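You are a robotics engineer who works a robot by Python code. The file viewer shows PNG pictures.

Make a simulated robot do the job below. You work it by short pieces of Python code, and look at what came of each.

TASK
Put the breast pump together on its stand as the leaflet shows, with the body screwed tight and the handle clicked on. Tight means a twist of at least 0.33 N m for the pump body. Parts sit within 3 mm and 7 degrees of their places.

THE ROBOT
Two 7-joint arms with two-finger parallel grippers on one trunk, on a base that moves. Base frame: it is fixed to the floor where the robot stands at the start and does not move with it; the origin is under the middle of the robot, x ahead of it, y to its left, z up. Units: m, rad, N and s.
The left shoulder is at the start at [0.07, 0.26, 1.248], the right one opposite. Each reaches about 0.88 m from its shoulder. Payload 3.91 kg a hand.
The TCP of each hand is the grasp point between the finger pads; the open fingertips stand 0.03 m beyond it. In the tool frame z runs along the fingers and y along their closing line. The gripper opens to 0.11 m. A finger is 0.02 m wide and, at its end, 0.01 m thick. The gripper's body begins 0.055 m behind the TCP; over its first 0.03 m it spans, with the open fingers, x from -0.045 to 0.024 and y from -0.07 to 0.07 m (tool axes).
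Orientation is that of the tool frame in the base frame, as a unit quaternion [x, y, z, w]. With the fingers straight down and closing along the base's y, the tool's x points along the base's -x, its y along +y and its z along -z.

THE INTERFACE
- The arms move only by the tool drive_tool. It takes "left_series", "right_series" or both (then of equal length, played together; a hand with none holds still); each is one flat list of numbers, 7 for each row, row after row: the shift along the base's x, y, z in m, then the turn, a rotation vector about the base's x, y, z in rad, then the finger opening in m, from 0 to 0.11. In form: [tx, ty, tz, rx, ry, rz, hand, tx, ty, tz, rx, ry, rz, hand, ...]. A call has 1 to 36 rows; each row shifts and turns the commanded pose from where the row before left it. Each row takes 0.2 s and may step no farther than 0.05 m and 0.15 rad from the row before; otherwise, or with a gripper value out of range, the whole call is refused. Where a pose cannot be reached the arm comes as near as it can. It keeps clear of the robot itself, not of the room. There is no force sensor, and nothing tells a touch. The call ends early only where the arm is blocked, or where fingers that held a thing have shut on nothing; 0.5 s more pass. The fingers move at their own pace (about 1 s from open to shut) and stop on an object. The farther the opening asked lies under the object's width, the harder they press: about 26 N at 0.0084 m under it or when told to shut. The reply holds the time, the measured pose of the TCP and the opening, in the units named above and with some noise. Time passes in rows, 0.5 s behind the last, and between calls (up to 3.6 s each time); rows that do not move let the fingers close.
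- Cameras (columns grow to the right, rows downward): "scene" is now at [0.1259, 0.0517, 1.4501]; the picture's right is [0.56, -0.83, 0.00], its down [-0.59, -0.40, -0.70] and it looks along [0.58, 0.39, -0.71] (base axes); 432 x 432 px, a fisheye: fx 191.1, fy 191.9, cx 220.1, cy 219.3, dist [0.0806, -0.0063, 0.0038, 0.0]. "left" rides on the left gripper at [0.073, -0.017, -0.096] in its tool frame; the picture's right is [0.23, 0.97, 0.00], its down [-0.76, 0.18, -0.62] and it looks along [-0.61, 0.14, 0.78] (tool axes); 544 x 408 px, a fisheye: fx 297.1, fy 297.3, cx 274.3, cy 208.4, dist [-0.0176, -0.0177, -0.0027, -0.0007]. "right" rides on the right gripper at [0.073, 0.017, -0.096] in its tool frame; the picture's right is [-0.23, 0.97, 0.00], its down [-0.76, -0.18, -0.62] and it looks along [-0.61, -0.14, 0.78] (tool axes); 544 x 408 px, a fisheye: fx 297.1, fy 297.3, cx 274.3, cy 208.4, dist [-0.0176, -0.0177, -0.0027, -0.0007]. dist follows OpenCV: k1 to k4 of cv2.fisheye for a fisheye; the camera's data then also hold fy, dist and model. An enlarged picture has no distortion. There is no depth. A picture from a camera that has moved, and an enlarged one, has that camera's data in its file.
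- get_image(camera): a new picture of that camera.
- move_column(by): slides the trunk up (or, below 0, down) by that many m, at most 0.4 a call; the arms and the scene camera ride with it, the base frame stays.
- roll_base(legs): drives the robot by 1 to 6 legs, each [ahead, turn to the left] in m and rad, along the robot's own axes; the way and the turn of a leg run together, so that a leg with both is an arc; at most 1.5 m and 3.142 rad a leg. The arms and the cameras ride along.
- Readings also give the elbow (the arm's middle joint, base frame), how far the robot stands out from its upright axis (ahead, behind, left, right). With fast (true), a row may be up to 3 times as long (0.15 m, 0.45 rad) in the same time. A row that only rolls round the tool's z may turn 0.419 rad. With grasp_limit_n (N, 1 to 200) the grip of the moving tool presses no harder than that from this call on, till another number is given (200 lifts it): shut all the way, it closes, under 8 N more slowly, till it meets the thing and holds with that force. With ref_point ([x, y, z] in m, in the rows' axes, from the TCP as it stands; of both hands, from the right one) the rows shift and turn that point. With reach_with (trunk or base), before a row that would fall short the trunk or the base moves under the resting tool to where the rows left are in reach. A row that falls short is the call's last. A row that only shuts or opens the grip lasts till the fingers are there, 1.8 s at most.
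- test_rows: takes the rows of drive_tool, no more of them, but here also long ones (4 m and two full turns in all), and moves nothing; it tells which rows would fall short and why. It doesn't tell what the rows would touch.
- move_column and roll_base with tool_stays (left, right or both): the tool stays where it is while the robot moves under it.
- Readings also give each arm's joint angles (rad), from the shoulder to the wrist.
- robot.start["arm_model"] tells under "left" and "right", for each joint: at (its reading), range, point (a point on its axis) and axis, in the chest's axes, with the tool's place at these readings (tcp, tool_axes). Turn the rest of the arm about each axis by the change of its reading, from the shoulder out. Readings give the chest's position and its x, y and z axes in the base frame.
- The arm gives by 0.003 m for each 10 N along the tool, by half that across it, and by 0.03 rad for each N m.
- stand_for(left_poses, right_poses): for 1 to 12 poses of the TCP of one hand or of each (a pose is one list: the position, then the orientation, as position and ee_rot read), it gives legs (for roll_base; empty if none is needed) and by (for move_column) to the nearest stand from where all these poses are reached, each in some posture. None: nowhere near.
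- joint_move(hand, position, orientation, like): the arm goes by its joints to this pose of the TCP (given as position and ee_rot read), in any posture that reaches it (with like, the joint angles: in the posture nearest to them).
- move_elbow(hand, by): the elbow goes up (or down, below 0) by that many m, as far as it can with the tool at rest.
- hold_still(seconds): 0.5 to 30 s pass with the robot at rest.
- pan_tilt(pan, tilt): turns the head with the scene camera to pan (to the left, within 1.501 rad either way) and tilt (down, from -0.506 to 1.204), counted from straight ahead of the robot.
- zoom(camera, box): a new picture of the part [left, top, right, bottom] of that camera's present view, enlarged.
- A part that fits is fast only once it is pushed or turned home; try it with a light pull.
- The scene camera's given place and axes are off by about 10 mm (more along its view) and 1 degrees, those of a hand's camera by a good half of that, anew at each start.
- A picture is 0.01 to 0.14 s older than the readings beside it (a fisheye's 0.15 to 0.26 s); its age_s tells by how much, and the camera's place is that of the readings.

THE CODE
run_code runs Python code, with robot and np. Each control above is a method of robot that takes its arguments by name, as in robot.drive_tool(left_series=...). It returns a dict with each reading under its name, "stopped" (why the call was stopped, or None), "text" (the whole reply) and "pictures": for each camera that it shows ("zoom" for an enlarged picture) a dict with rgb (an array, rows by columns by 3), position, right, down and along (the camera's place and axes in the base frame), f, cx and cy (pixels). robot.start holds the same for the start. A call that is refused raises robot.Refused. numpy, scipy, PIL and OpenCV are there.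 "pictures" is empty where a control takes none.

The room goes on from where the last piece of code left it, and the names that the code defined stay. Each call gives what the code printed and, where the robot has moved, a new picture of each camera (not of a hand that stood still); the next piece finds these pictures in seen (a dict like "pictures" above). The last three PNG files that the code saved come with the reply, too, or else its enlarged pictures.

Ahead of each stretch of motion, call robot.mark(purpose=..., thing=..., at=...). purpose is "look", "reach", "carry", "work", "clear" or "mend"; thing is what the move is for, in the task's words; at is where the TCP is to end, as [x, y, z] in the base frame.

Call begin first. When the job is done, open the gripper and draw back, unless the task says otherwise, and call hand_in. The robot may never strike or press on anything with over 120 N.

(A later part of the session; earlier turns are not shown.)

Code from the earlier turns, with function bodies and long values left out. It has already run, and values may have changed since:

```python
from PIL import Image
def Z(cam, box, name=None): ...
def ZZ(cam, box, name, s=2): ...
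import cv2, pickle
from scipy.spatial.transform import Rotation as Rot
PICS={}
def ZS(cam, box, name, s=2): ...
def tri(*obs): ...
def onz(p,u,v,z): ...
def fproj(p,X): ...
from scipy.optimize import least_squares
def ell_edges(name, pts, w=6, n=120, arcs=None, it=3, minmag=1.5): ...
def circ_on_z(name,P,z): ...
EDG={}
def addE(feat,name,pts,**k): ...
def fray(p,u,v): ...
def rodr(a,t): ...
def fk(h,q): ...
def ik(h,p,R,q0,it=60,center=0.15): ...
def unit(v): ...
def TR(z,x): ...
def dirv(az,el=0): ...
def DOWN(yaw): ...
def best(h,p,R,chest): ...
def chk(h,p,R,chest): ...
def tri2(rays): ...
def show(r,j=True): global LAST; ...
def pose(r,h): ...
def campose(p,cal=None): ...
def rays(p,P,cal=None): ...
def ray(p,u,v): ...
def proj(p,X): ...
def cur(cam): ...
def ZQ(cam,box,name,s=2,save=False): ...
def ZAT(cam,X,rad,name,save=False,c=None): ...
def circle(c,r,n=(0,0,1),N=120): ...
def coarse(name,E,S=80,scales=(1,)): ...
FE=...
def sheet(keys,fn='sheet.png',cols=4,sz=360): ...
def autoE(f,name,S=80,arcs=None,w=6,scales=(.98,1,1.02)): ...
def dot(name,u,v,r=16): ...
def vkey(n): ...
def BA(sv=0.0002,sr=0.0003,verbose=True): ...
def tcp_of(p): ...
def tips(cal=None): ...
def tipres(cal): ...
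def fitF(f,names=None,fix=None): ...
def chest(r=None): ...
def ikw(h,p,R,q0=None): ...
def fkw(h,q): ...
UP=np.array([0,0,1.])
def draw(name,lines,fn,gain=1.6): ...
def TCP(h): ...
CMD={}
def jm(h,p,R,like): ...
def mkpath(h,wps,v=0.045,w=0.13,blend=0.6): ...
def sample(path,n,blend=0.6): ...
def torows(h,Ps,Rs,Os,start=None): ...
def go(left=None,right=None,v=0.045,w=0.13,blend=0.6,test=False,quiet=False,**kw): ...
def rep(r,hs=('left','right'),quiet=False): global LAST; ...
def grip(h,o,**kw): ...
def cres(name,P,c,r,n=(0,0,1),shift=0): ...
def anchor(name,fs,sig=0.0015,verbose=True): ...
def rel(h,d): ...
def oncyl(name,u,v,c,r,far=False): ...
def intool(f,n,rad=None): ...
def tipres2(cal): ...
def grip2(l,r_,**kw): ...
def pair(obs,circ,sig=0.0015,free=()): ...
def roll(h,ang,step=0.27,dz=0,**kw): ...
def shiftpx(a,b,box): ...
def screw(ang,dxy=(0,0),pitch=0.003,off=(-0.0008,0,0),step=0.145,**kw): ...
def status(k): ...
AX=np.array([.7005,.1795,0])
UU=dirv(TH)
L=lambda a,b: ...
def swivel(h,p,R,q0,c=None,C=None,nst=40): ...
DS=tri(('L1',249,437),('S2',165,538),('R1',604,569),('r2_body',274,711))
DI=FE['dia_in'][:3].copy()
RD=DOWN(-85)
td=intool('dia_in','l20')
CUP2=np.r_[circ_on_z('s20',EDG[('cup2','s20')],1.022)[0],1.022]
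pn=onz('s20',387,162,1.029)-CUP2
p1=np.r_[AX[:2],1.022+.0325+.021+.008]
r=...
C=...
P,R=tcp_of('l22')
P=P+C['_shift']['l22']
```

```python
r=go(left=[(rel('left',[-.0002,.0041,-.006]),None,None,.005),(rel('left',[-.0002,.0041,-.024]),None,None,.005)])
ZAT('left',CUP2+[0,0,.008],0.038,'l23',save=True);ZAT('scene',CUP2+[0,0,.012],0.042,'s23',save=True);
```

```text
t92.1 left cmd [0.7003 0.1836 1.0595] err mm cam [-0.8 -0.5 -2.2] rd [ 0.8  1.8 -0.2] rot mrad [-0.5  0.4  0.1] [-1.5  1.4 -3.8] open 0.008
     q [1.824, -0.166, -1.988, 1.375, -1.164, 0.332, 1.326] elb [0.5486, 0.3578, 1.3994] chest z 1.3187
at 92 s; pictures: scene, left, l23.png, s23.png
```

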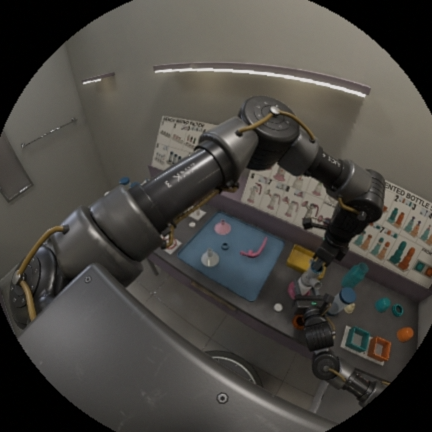

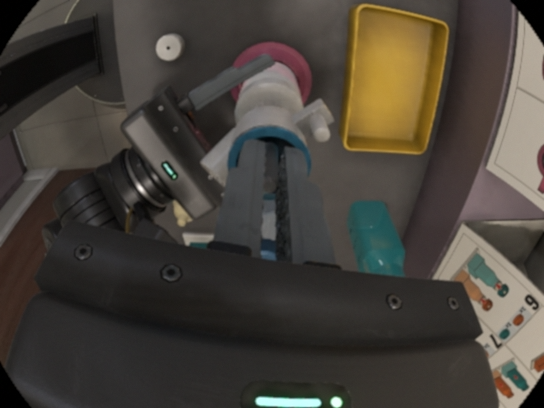

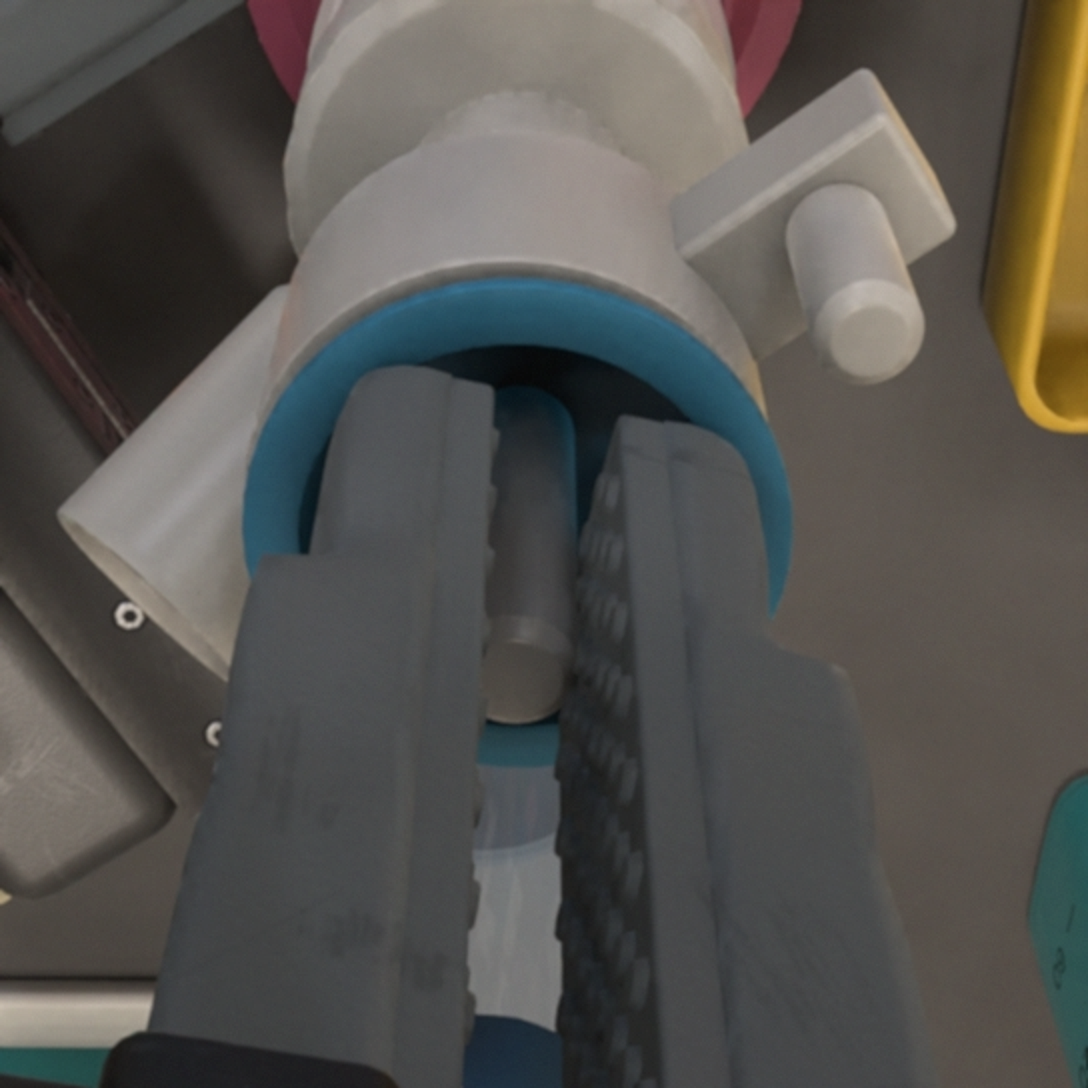

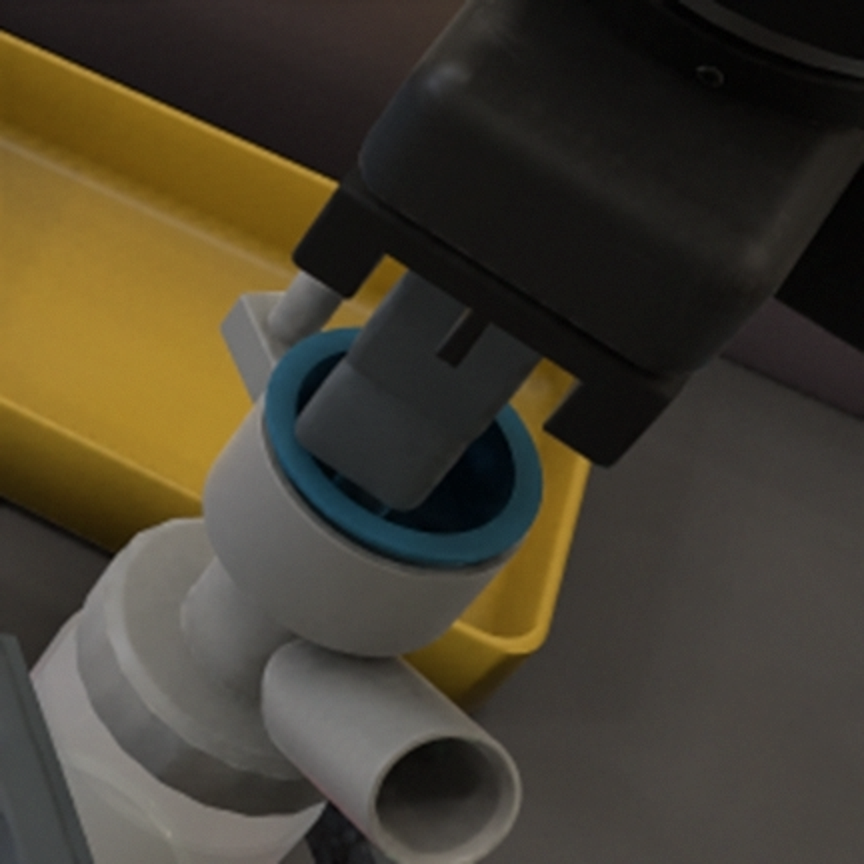

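```python
def pairimg(names,fn,gain=1.35,sz=544):
    Image.fromarray(np.clip(np.hstack([cv2.resize(PICS[n]['rgb'],(sz,sz),interpolation=cv2.INTER_AREA) for n in names])*gain,0,255).astype(np.uint8)).save(fn)
DB=[225,85,335,195]; SB=[300,258,330,288]
ZQ('left',DB,'d0');ZQ('scene',SB,'e0')
robot.mark(purpose='work',thing='diaphragm',at=rel('left',[0,0,-.003]).tolist())
r=go(left=[(rel('left',[0,0,-.009]),None,None,.003)]); rep(r,['right'],True)
ZQ('left',DB,'d1');ZQ('scene',SB,'e1')
r=go(left=[(rel('left',[0,0,.009]),None,None,.004)]); rep(r,['right'],True)
ZQ('left',DB,'d2');ZQ('scene',SB,'e2')
pairimg(['d0','d1','d2'],'a.png');pairimg(['e0','e1','e2'],'b.png')
for n in ('d1','d2'): print(shiftpx('d0',n,[800,140,1060,340]))
```

```text
t93.2 left cmd [0.7003 0.1836 1.0505] err mm cam [-0.3 -0.7  5.4] rd [-0.5 -0.1  5.3] rot mrad [ 1.6 -0.9 -1.1] [ 1.5 -1.4 -1. ] open 0.0081
     q [1.815, -0.171, -1.991, 1.365, -1.164, 0.328, 1.321] elb [0.5525, 0.3574, 1.3922] chest z 1.3191
t93.2 right cmd [0.6926 0.1709 0.9153] err mm cam [-0.9  0.4 -2. ] rd [-1.2 -0.7 -1. ] rot mrad [ 1.  -3.7 -1.6] [ 1.6 -5.2 -2.2] open 0.0501
t94.4 left cmd [0.7003 0.1836 1.0595] err mm cam [ 0.  -0.4 -1.9] rd [-0.6  0.8 -0.6] rot mrad [-2.1 -1.2 -3. ] [ 0.  0. -1.] open 0.0081
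     q [1.82, -0.166, -1.984, 1.374, -1.166, 0.328, 1.323] elb [0.5503, 0.3567, 1.3981] chest z 1.3195
t94.4 right cmd [0.6926 0.1709 0.9153] err mm cam [-1.   0.5 -1.8] rd [-1.2 -0.5 -0.7] rot mrad [-0.1 -3.7 -0.4] [-0.1 -1.1 -1.9] open 0.0501
(array([16, 32]), 0.93)
(array([ 8, 21]), 0.94)
at 94 s; pictures: scene, a.png, b.png
```

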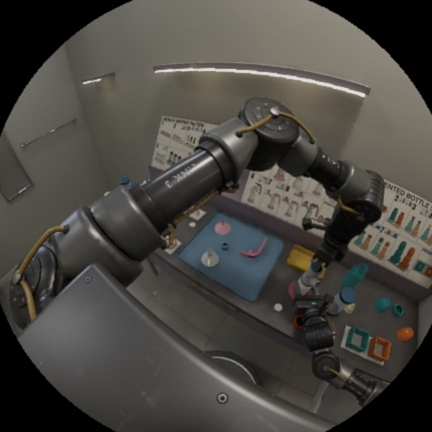

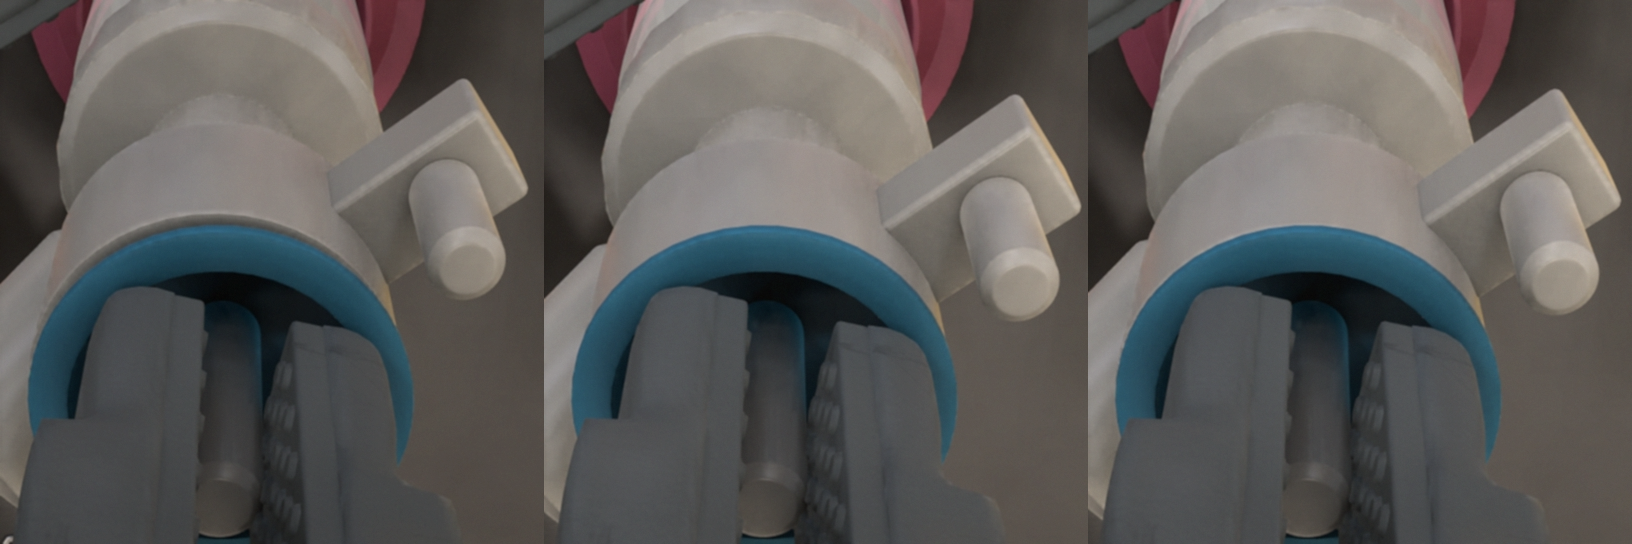

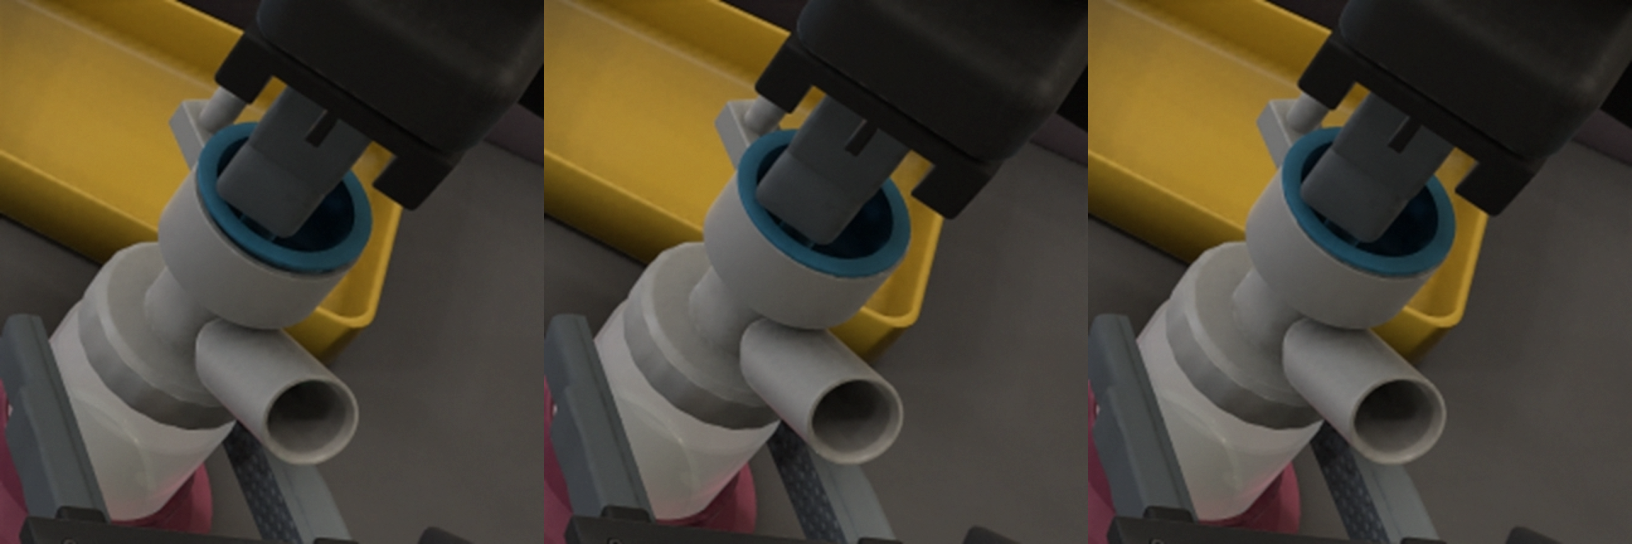

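```python
r=go(left=[(rel('left',[0,0,.0025]),None,None,.003)],blend=.3); rep(r,['right'],True)
ZQ('left',DB,'d3');ZQ('scene',SB,'e3'); pairimg(['d3','e3'],'a.png'); print(shiftpx('d0','d3',[800,140,1060,340]))
```

```text
t95.1 left cmd [0.7003 0.1836 1.062 ] err mm cam [ 0.3  0.7 -2.8] rd [ 0.3  2.  -1.7] rot mrad [-0.7 -0.9 -1.2] [-4.2 -1.6 -1. ] open 0.0081
     q [1.824, -0.166, -1.984, 1.368, -1.168, 0.333, 1.319] elb [0.5534, 0.3593, 1.3973] chest z 1.3196
t95.1 right cmd [0.6926 0.1709 0.9153] err mm cam [-0.8  0.7 -1.7] rd [-1.1 -0.4 -0.6] rot mrad [-1.4 -2.4 -0.5] [-1.6 -1.8 -3. ] open 0.0501
(array([2, 4]), 0.98)
at 95 s; pictures: scene, a.png
```

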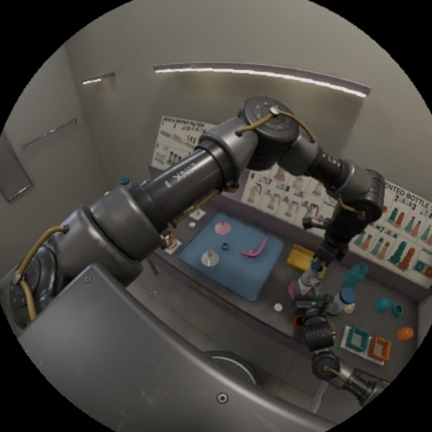

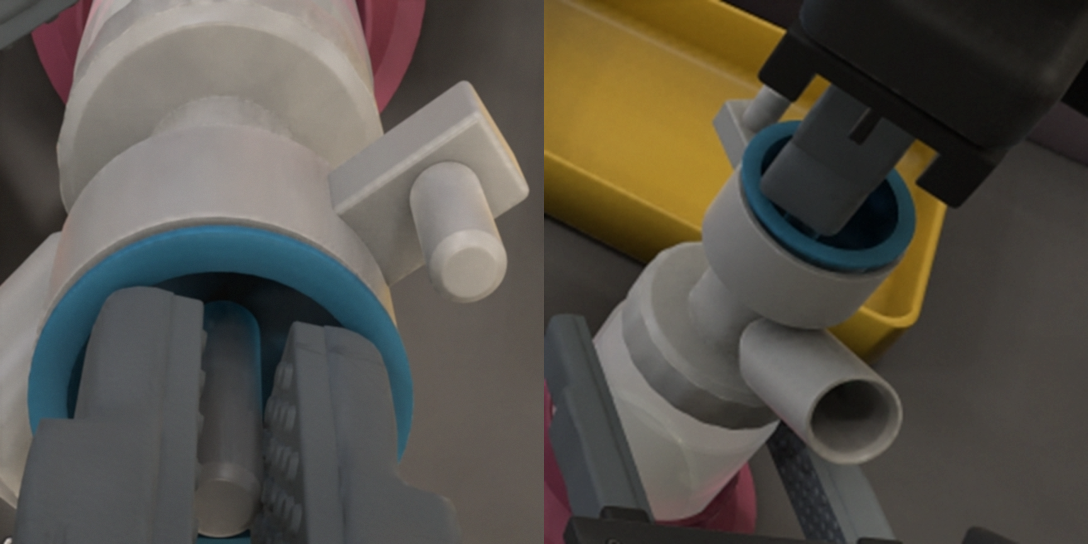

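```python
r=go(left=[(rel('left',[0,0,.022]),None,None,.012)],quiet=True)
r=go(left=[(rel('left',[0,0.0003,-.022]),None,None,.008),(rel('left',[0,0.0003,-.036]),None,None,.004)]); rep(r,['right'],True)
ZQ('left',DB,'d4');ZQ('scene',SB,'e4'); print(shiftpx('d0','d4',[800,140,1060,340]))
robot.mark(purpose='clear',thing='diaphragm',at=rel('left',[0,0,.04]).tolist())
r=go(left=[(rel('left',[0,0,.0075]),None,None,.005)],blend=.3,quiet=True)
ZQ('left',DB,'d5'); print(shiftpx('d0','d5',[800,140,1060,340]))
grip('left',0.013)
ZQ('left',DB,'d6'); print(shiftpx('d0','d6',[800,140,1060,340]))
pairimg(['d4','d5','d6'],'a.png')
Image.fromarray(np.clip(PICS['l20_han']['rgb']*1.35,0,255).astype(np.uint8)).save('b.png');Image.fromarray(np.clip(PICS['s2_han']['rgb']*1.35,0,255).astype(np.uint8)).save('c.png')
```

```text
t96.2 left cmd [0.7003 0.1836 1.084 ] err mm cam [ 0.6 -1.  -3.2] rd [-0.5 -0.3 -2.4] rot mrad [ 0.1  0.  -3.1] [-2.7 -2.9 -1. ] open 0.0081
t98.0 left cmd [0.7003 0.1839 1.048 ] err mm cam [-0.1 -0.7  7.9] rd [-0.1 -0.9  7.3] rot mrad [-1.3 -3.8 -1.7] [ 0.1 -2.8 -1. ] open 0.0081
     q [1.82, -0.173, -2.0, 1.368, -1.15, 0.332, 1.328] elb [0.5496, 0.3579, 1.3953] chest z 1.3195
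t98.0 right cmd [0.6926 0.1709 0.9153] err mm cam [-1.8 -1.6 -1.6] rd [-1.3 -0.7 -1.1] rot mrad [-0.2 -6.  -3. ] [ 1.  -3.7 -1.8] open 0.0501
(array([23, 21]), 0.93)
t98.8 left cmd [0.7003 0.1839 1.0555] err mm cam [ 0.2 -1.9 -0.7] rd [-1.2  0.1  0. ] rot mrad [-0.7  2.  -2.2] [-1.4 -1.5 -2.3] open 0.0081
(array([23, 20]), 0.92)
t99.6 left cmd [0.7003 0.1839 1.0555] err mm cam [-0.1 -0.8 -0.2] rd [-0.7 -0.2  0.7] rot mrad [-1.2  7.1 -0.6] [-0.2  5.7 -3.8] open 0.0137
(array([ 24, -24]), 0.45)
at 100 s; pictures: scene, left, a.png, b.png, c.png
```

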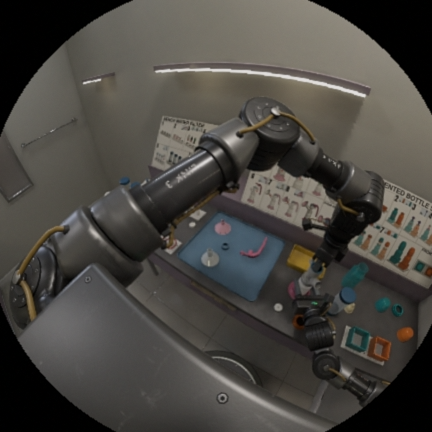

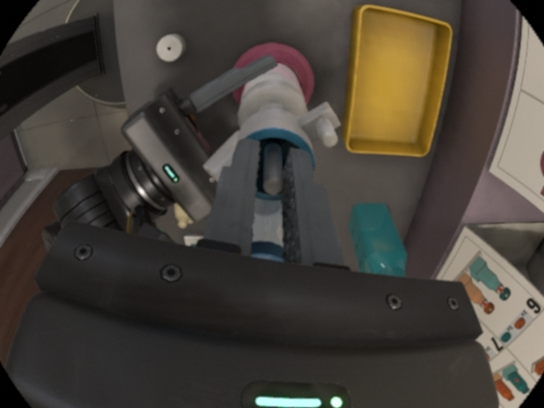

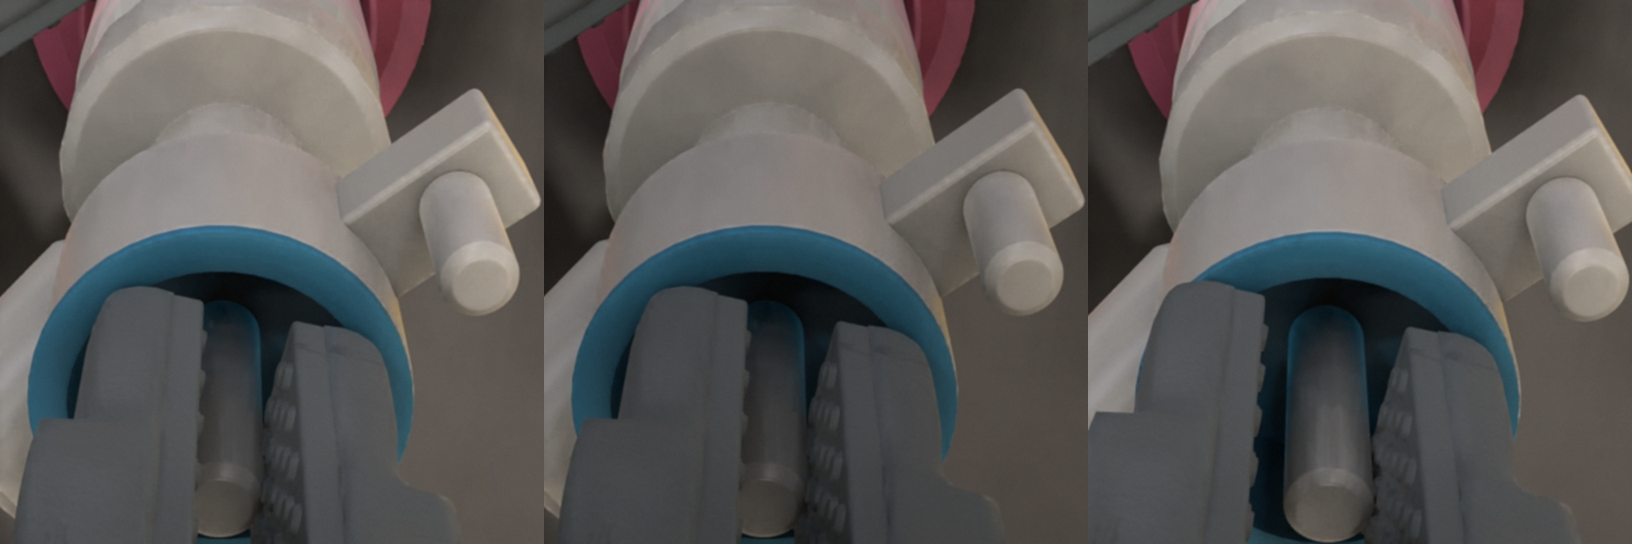

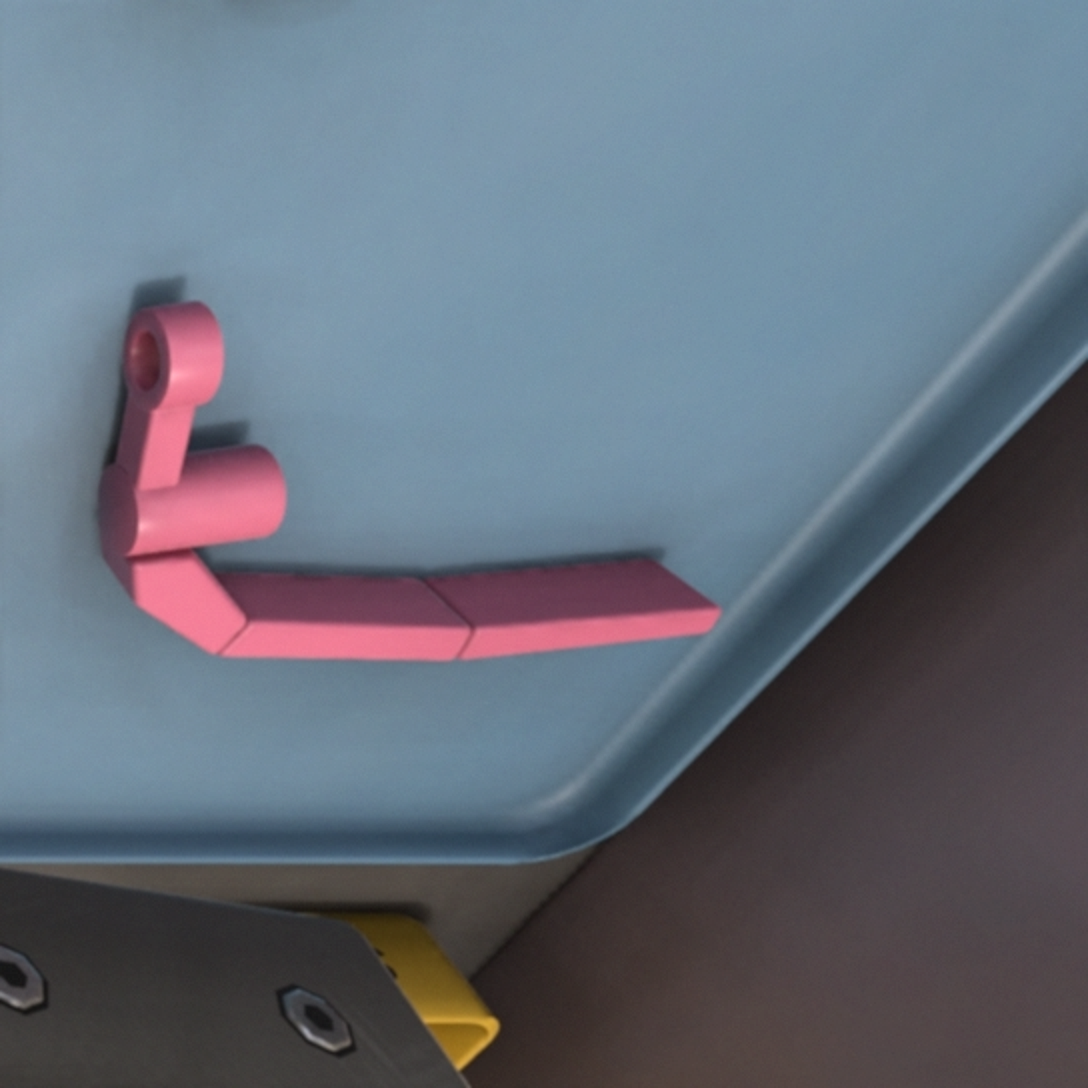

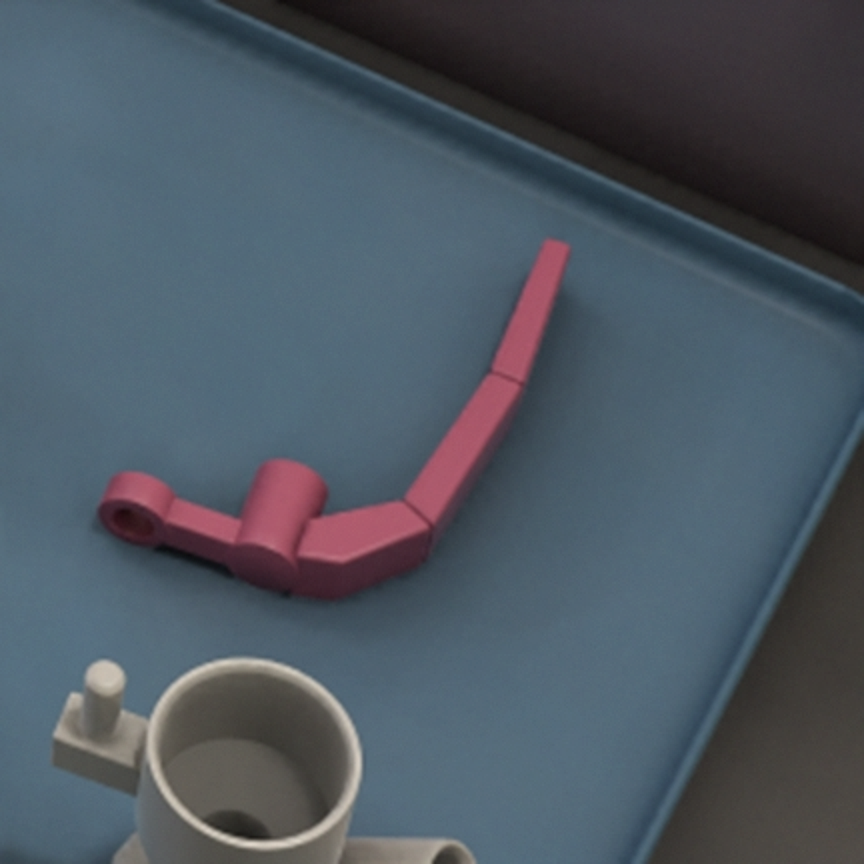

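```python
vs=['l12_han','l20_han','L6','s2_han','r2_han']
HP={'A':[(119,571),(135,599),(316,386),(338,562),(350,812)],'Bi':[(210,641),(247,621),(329,491),(404,501),(490,698)],'Bo':[(167,674),(218,656),(276,469),(433,526),(524,716)],
'Ci':[(394,734),(472,627),(376,685),(491,372),(690,497)],'Co':[(368,768),(457,661),(337,681),(522,382),(730,500)],'Di':[(590,793),(721,608),(452,863),(545,238),(828,320)],'Do':[(570,818),(713,633),(424,861),(570,243),(860,318)],
'ring':[(231,252),(146,359),(588,368),(131,522),(106,884)],'sock':[(134,453),(118,512),(428,361),(264,567),(286,875)],
'Cib':[(360,696),(422,579),(425,652),None,None],'Dib':[(543,748),(650,559),(494,826),None,None]}
def minib(vs,HP,sig=.0015):
    ks=list(HP); X0=[tri(*[(v,*q) for v,q in zip(vs,HP[k]) if q])[0] for k in ks]; RY={(k,v):ray(v,*q) for k in ks for v,q in zip(vs,HP[k]) if q}
    def res(x):
        return np.concatenate([np.cross(d,x[3*ks.index(k):][:3]-o-x[3*len(ks)+3*vs.index(v):][:3])/.0002 for (k,v),(o,d) in RY.items()]+[x[3*len(ks):]/sig])
    s=least_squares(res,np.r_[np.ravel(X0),np.zeros(3*len(vs))],x_scale=.001); print('rms',np.sqrt((s.fun**2).mean())*.2,(s.x[3*len(ks):].reshape(-1,3)*1000).round(1).tolist())
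    return {k:s.x[3*i:3*i+3] for i,k in enumerate(ks)}
HW=minib(vs,HP)
Xh=unit(HW['sock']-HW['ring']); print(Xh,np.degrees(np.arctan2(Xh[1],Xh[0]))); Xh[2]=0; Xh=unit(Xh); RHN=np.c_[Xh,UP,np.cross(Xh,UP)]
HL={k:RHN.T@(v-HW['ring']) for k,v in HW.items()}
for k in HW: print(k,HW[k],(HL[k]*1000).round(1))
for n,u,v in (('l12_han',300,440),('l12_han',250,537),('l20_han',262,445),('L6',528,478),('L6',432,492),('l12_han',315,207),('L6',653,398)): print((RHN.T@(onz(n,u,v,HW['ring'][2])-HW['ring'])*1000).round(1))
```

```text
rms 0.19087225965991933 [[0.1, -0.1, 1.1], [1.3, -3.0, 1.5], [-1.4, 2.6, -0.6], [-0.6, 0.2, -1.5], [0.5, 0.3, -0.4]]
[ 0.4838 -0.8752 -0.0036] -61.0667140383916
A [0.6668 0.3991 0.8698] [49.2  8.5 -2.3]
Bi [0.6916 0.4019 0.8692] [ 58.8   7.9 -25.4]
Bo [0.6917 0.3926 0.8694] [ 67.    8.1 -20.9]
Ci [0.7361 0.4145 0.8692] [ 69.3   7.9 -70.4]
Co [0.739  0.4072 0.8698] [ 77.1   8.5 -69.4]
Di [0.7779 0.434  0.8698] [  72.5    8.5 -116.4]
Do [0.7807 0.4287 0.8702] [  78.5    8.9 -116.4]
ring [0.6409 0.4411 0.8613] [0. 0. 0.]
sock [0.6567 0.4127 0.8612] [32.5 -0.1 -0. ]
Cib [0.7367 0.4147 0.8528] [ 69.5  -8.5 -71. ]
Dib [0.7779 0.4339 0.853 ] [  72.6   -8.3 -116.4]
[ 23.6   0.  -25.7]
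[ 41.1   0.  -26.3]
[ 17.8   0.  -23.4]
[ 25.4  -0.  -24.4]
[ 47.    0.  -28.4]
[-8.7  0.  -8.7]
[-7.4  0.  -5.9]
at 100 s; pictures: none, as the robot has not moved
```

```python
print('riser u',onz('S3',330,207,.85)@UU,onz('S3',620,250,.85)@UU,onz('s2_han',864,270,.85)@UU)
ang=np.radians(12.4); gx=np.array([np.sin(ang),0,-np.cos(ang)]); G_R=TR([0,-1,0],gx); G_p=np.array([.0659,.0232,-.0368])
pHn=HW['ring']+RHN@G_p; RHn=RHN@G_R
paz=54.7; RA=np.c_[dirv(paz),dirv(paz+90),UP]; OA=np.array([.7006,.1796,1.0238+.013])
pP=OA+RA@G_p; RP=RA@G_R
q1=ikw('left',pHn,RHn,[1.6,.3,-2,1.3,-1.1,0,-.7]); q2=ikw('left',pP,RP,[.8,.55,-1.6,1.7,.4,-.1,.8]); print(pHn,q1,'\n',pP,q2)
for q,e,m in swivel('left',pP,RP,q2[0])[::4]: print(q.round(2),e.round(2),round(m,2))
print(Rot.from_matrix(RP@RHn.T).as_rotvec(), np.degrees(np.arctan2(*(-RHn[[1,0],0]))))
wp=[(rel('left',[0,0,.035]),None,None,.02),([.70,.29,1.07],DOWN(-120),0.034),(pHn+[0,0,.075],RHn,None),(pHn+[0,0,.035],None,None,.025)]
go(left=wp,test=True)
```

```text
riser u 0.9357479515217713 0.9420733352611178 0.9286066741877115
[0.705  0.4012 0.8845] (array([ 1.384 ,  0.2262, -1.8748,  1.1169, -1.1816, -0.0155, -0.6837]), np.float64(5.041194320790508e-16), np.float64(0.28446172607991604)) 
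 [0.7197 0.2468 1.    ] (array([ 0.5651,  0.5016, -1.1627,  1.7118,  0.1215, -0.0331,  0.4979]), np.float64(2.943545824178556e-16), np.float64(0.801498168449301))
[ 1.27  0.33 -2.48  1.62  1.11 -0.3   1.01] [0.47 0.54 1.19] 0.08
[ 1.08  0.48 -2.08  1.67  0.8  -0.16  0.85] [0.42 0.57 1.14] 0.49
[ 0.85  0.54 -1.66  1.7   0.5  -0.08  0.69] [0.37 0.57 1.09] 0.82
[ 0.61  0.52 -1.24  1.71  0.18 -0.04  0.53] [0.32 0.55 1.04] 0.8
[ 0.4   0.41 -0.84  1.71 -0.15 -0.03  0.36] [0.29 0.5  1.  ] 0.8
[ 0.25  0.22 -0.46  1.7  -0.5  -0.08  0.18] [0.27 0.43 0.97] 0.62
[ 0.18 -0.01 -0.1   1.66 -0.85 -0.18 -0.01] [0.28 0.35 0.95] 0.39
[ 0.2  -0.26  0.26  1.61 -1.18 -0.34 -0.17] [0.31 0.28 0.96] 0.14
[-1.8063  0.1005  1.5323] -163.46671403839161
16 rows: every row is in reach
at 100 s; pictures: scene
```

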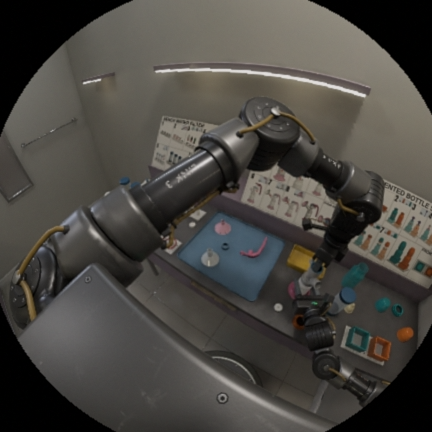

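```python
robot.mark(purpose='reach',thing='handle',at=pHn.tolist())
wp[1]=([.70,.29,1.07],DOWN(-120),0.028)
r=go(left=wp)
ZAT('left',HW['ring']+RHN@[.04,0,-.03],0.062,'l30',save=True); ZAT('scene',AX+[0,0,1.02],0.045,'s30',save=True);
```

```text
t103.2 left cmd [0.705  0.4012 0.9195] err mm cam [-1.5 -1.5 -3.9] rd [-0.3  0.1 -3. ] rot mrad [ 5.   0.8 -5.8] [ 4.   0.6 -5.6] open 0.028
     q [1.587, 0.19, -2.189, 1.279, -0.981, 0.18, -0.468] elb [0.5248, 0.4913, 1.3015] chest z 1.3175
at 103 s; pictures: scene, left, l30.png, s30.png
```

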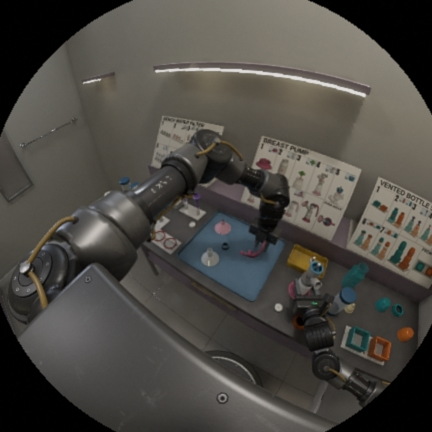

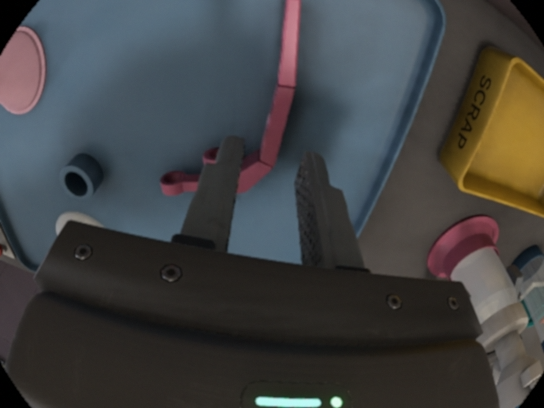

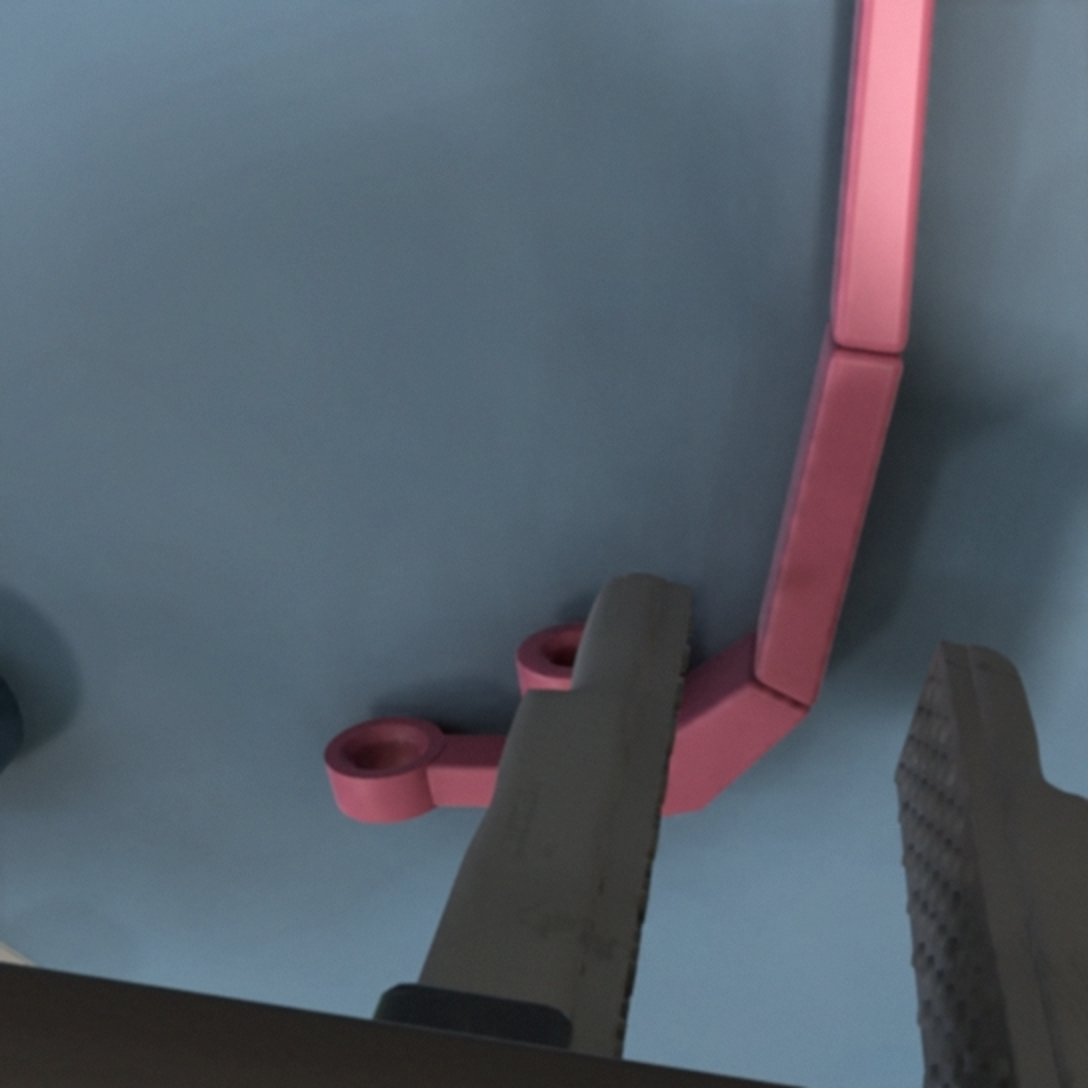

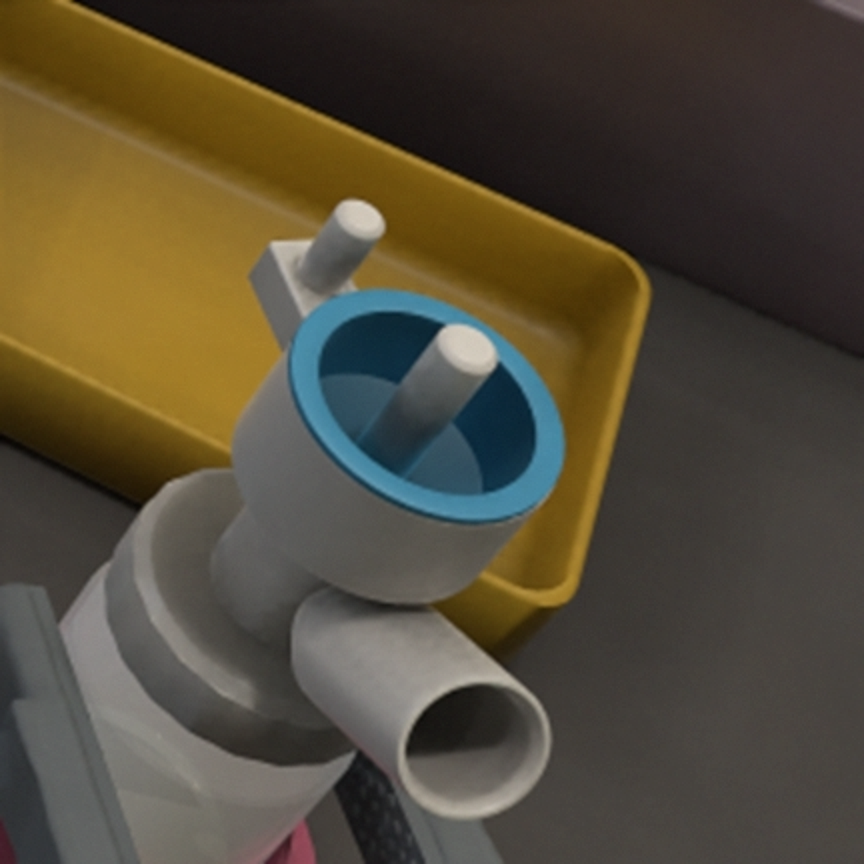

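```python
HL['ringb']=np.array([0,0,-.008])
def fitpts(name,pts,O,R,rot=False):
    def res(x):
        RR=Rot.from_rotvec(x[3:]).as_matrix()@R; out=[]
        for k,q in pts.items():
            o,d=ray(name,*q); out.append(np.cross(d,O+x[:3]+RR@HL[k]-o)/.0002)
        return np.r_[np.concatenate(out),x[3:]/(.05 if rot else .003)]
    s=least_squares(res,np.zeros(6),x_scale=.001); print('rms',np.sqrt((s.fun**2).mean())*.2,(s.x*1000).round(1)); return O+s.x[:3],Rot.from_rotvec(s.x[3:]).as_matrix()@R
O,R=fitpts('l30',{'Bi':(755,679),'Bo':(811,709),'Ci':(833,344),'Co':(904,355),'A':(702,809),'ringb':(384,747)},HW['ring'],RHN)
P,RT=tcp_of('l30'); dH=O+R@G_p-P; print(dH*1000,Rot.from_matrix(R@G_R@RT.T).as_rotvec())
```

```text
rms 0.2531479328621725 [-1.  -1.8 -5.1  0.2 -1.3  1.8]
[  0.4506  -0.1275 -36.1038] [-0.0048 -0.0021  0.0076]
at 103 s; pictures: none, as the robot has not moved
```

```python
pts={'Bi':(755,679),'Bo':(811,709),'Ci':(833,344),'Co':(904,355),'A':(702,809)}
off=np.mean([onz('l30',*q,.8690)-HW[k] for k,q in pts.items()],0); print(off*1000)
dH=pHn+off-P; print(dH*1000)
Rc=Rot.from_rotvec([-.004,-.001,.005]).as_matrix()@CMD['left'][1]
r=go(left=[(rel('left',[dH[0],dH[1],-.012]),Rc,0.024,.012),(rel('left',dH+[0,0,.0003]),None,None,.010)],quiet=True)
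HB=[130,80,330,280]; ZQ('left',HB,'l31')
r=grip('left',0.0); ZQ('left',HB,'l32',save=True); ZAT('scene',HW['Bi'],0.06,'s32',save=True);
```

```text
[ 0.9718 -0.718  -0.4899]
[  2.4289   0.8294 -31.545 ]
t104.6 left cmd [0.7074 0.4021 0.8883] err mm cam [0.3 0.8 0.2] rd [0.7 1.2 0.7] rot mrad [-5.3  0.3 -1.5] [-3.9 -0.2 -2.4] open 0.0239
t105.4 left cmd [0.7074 0.4021 0.8883] err mm cam [0.3 0.8 0.1] rd [0.7 1.2 0.5] rot mrad [-5.2 -0.3 -1.4] [-3.6 -2.1 -2.4] open 0.009
at 105 s; pictures: scene, left, l32.png, s32.png
```

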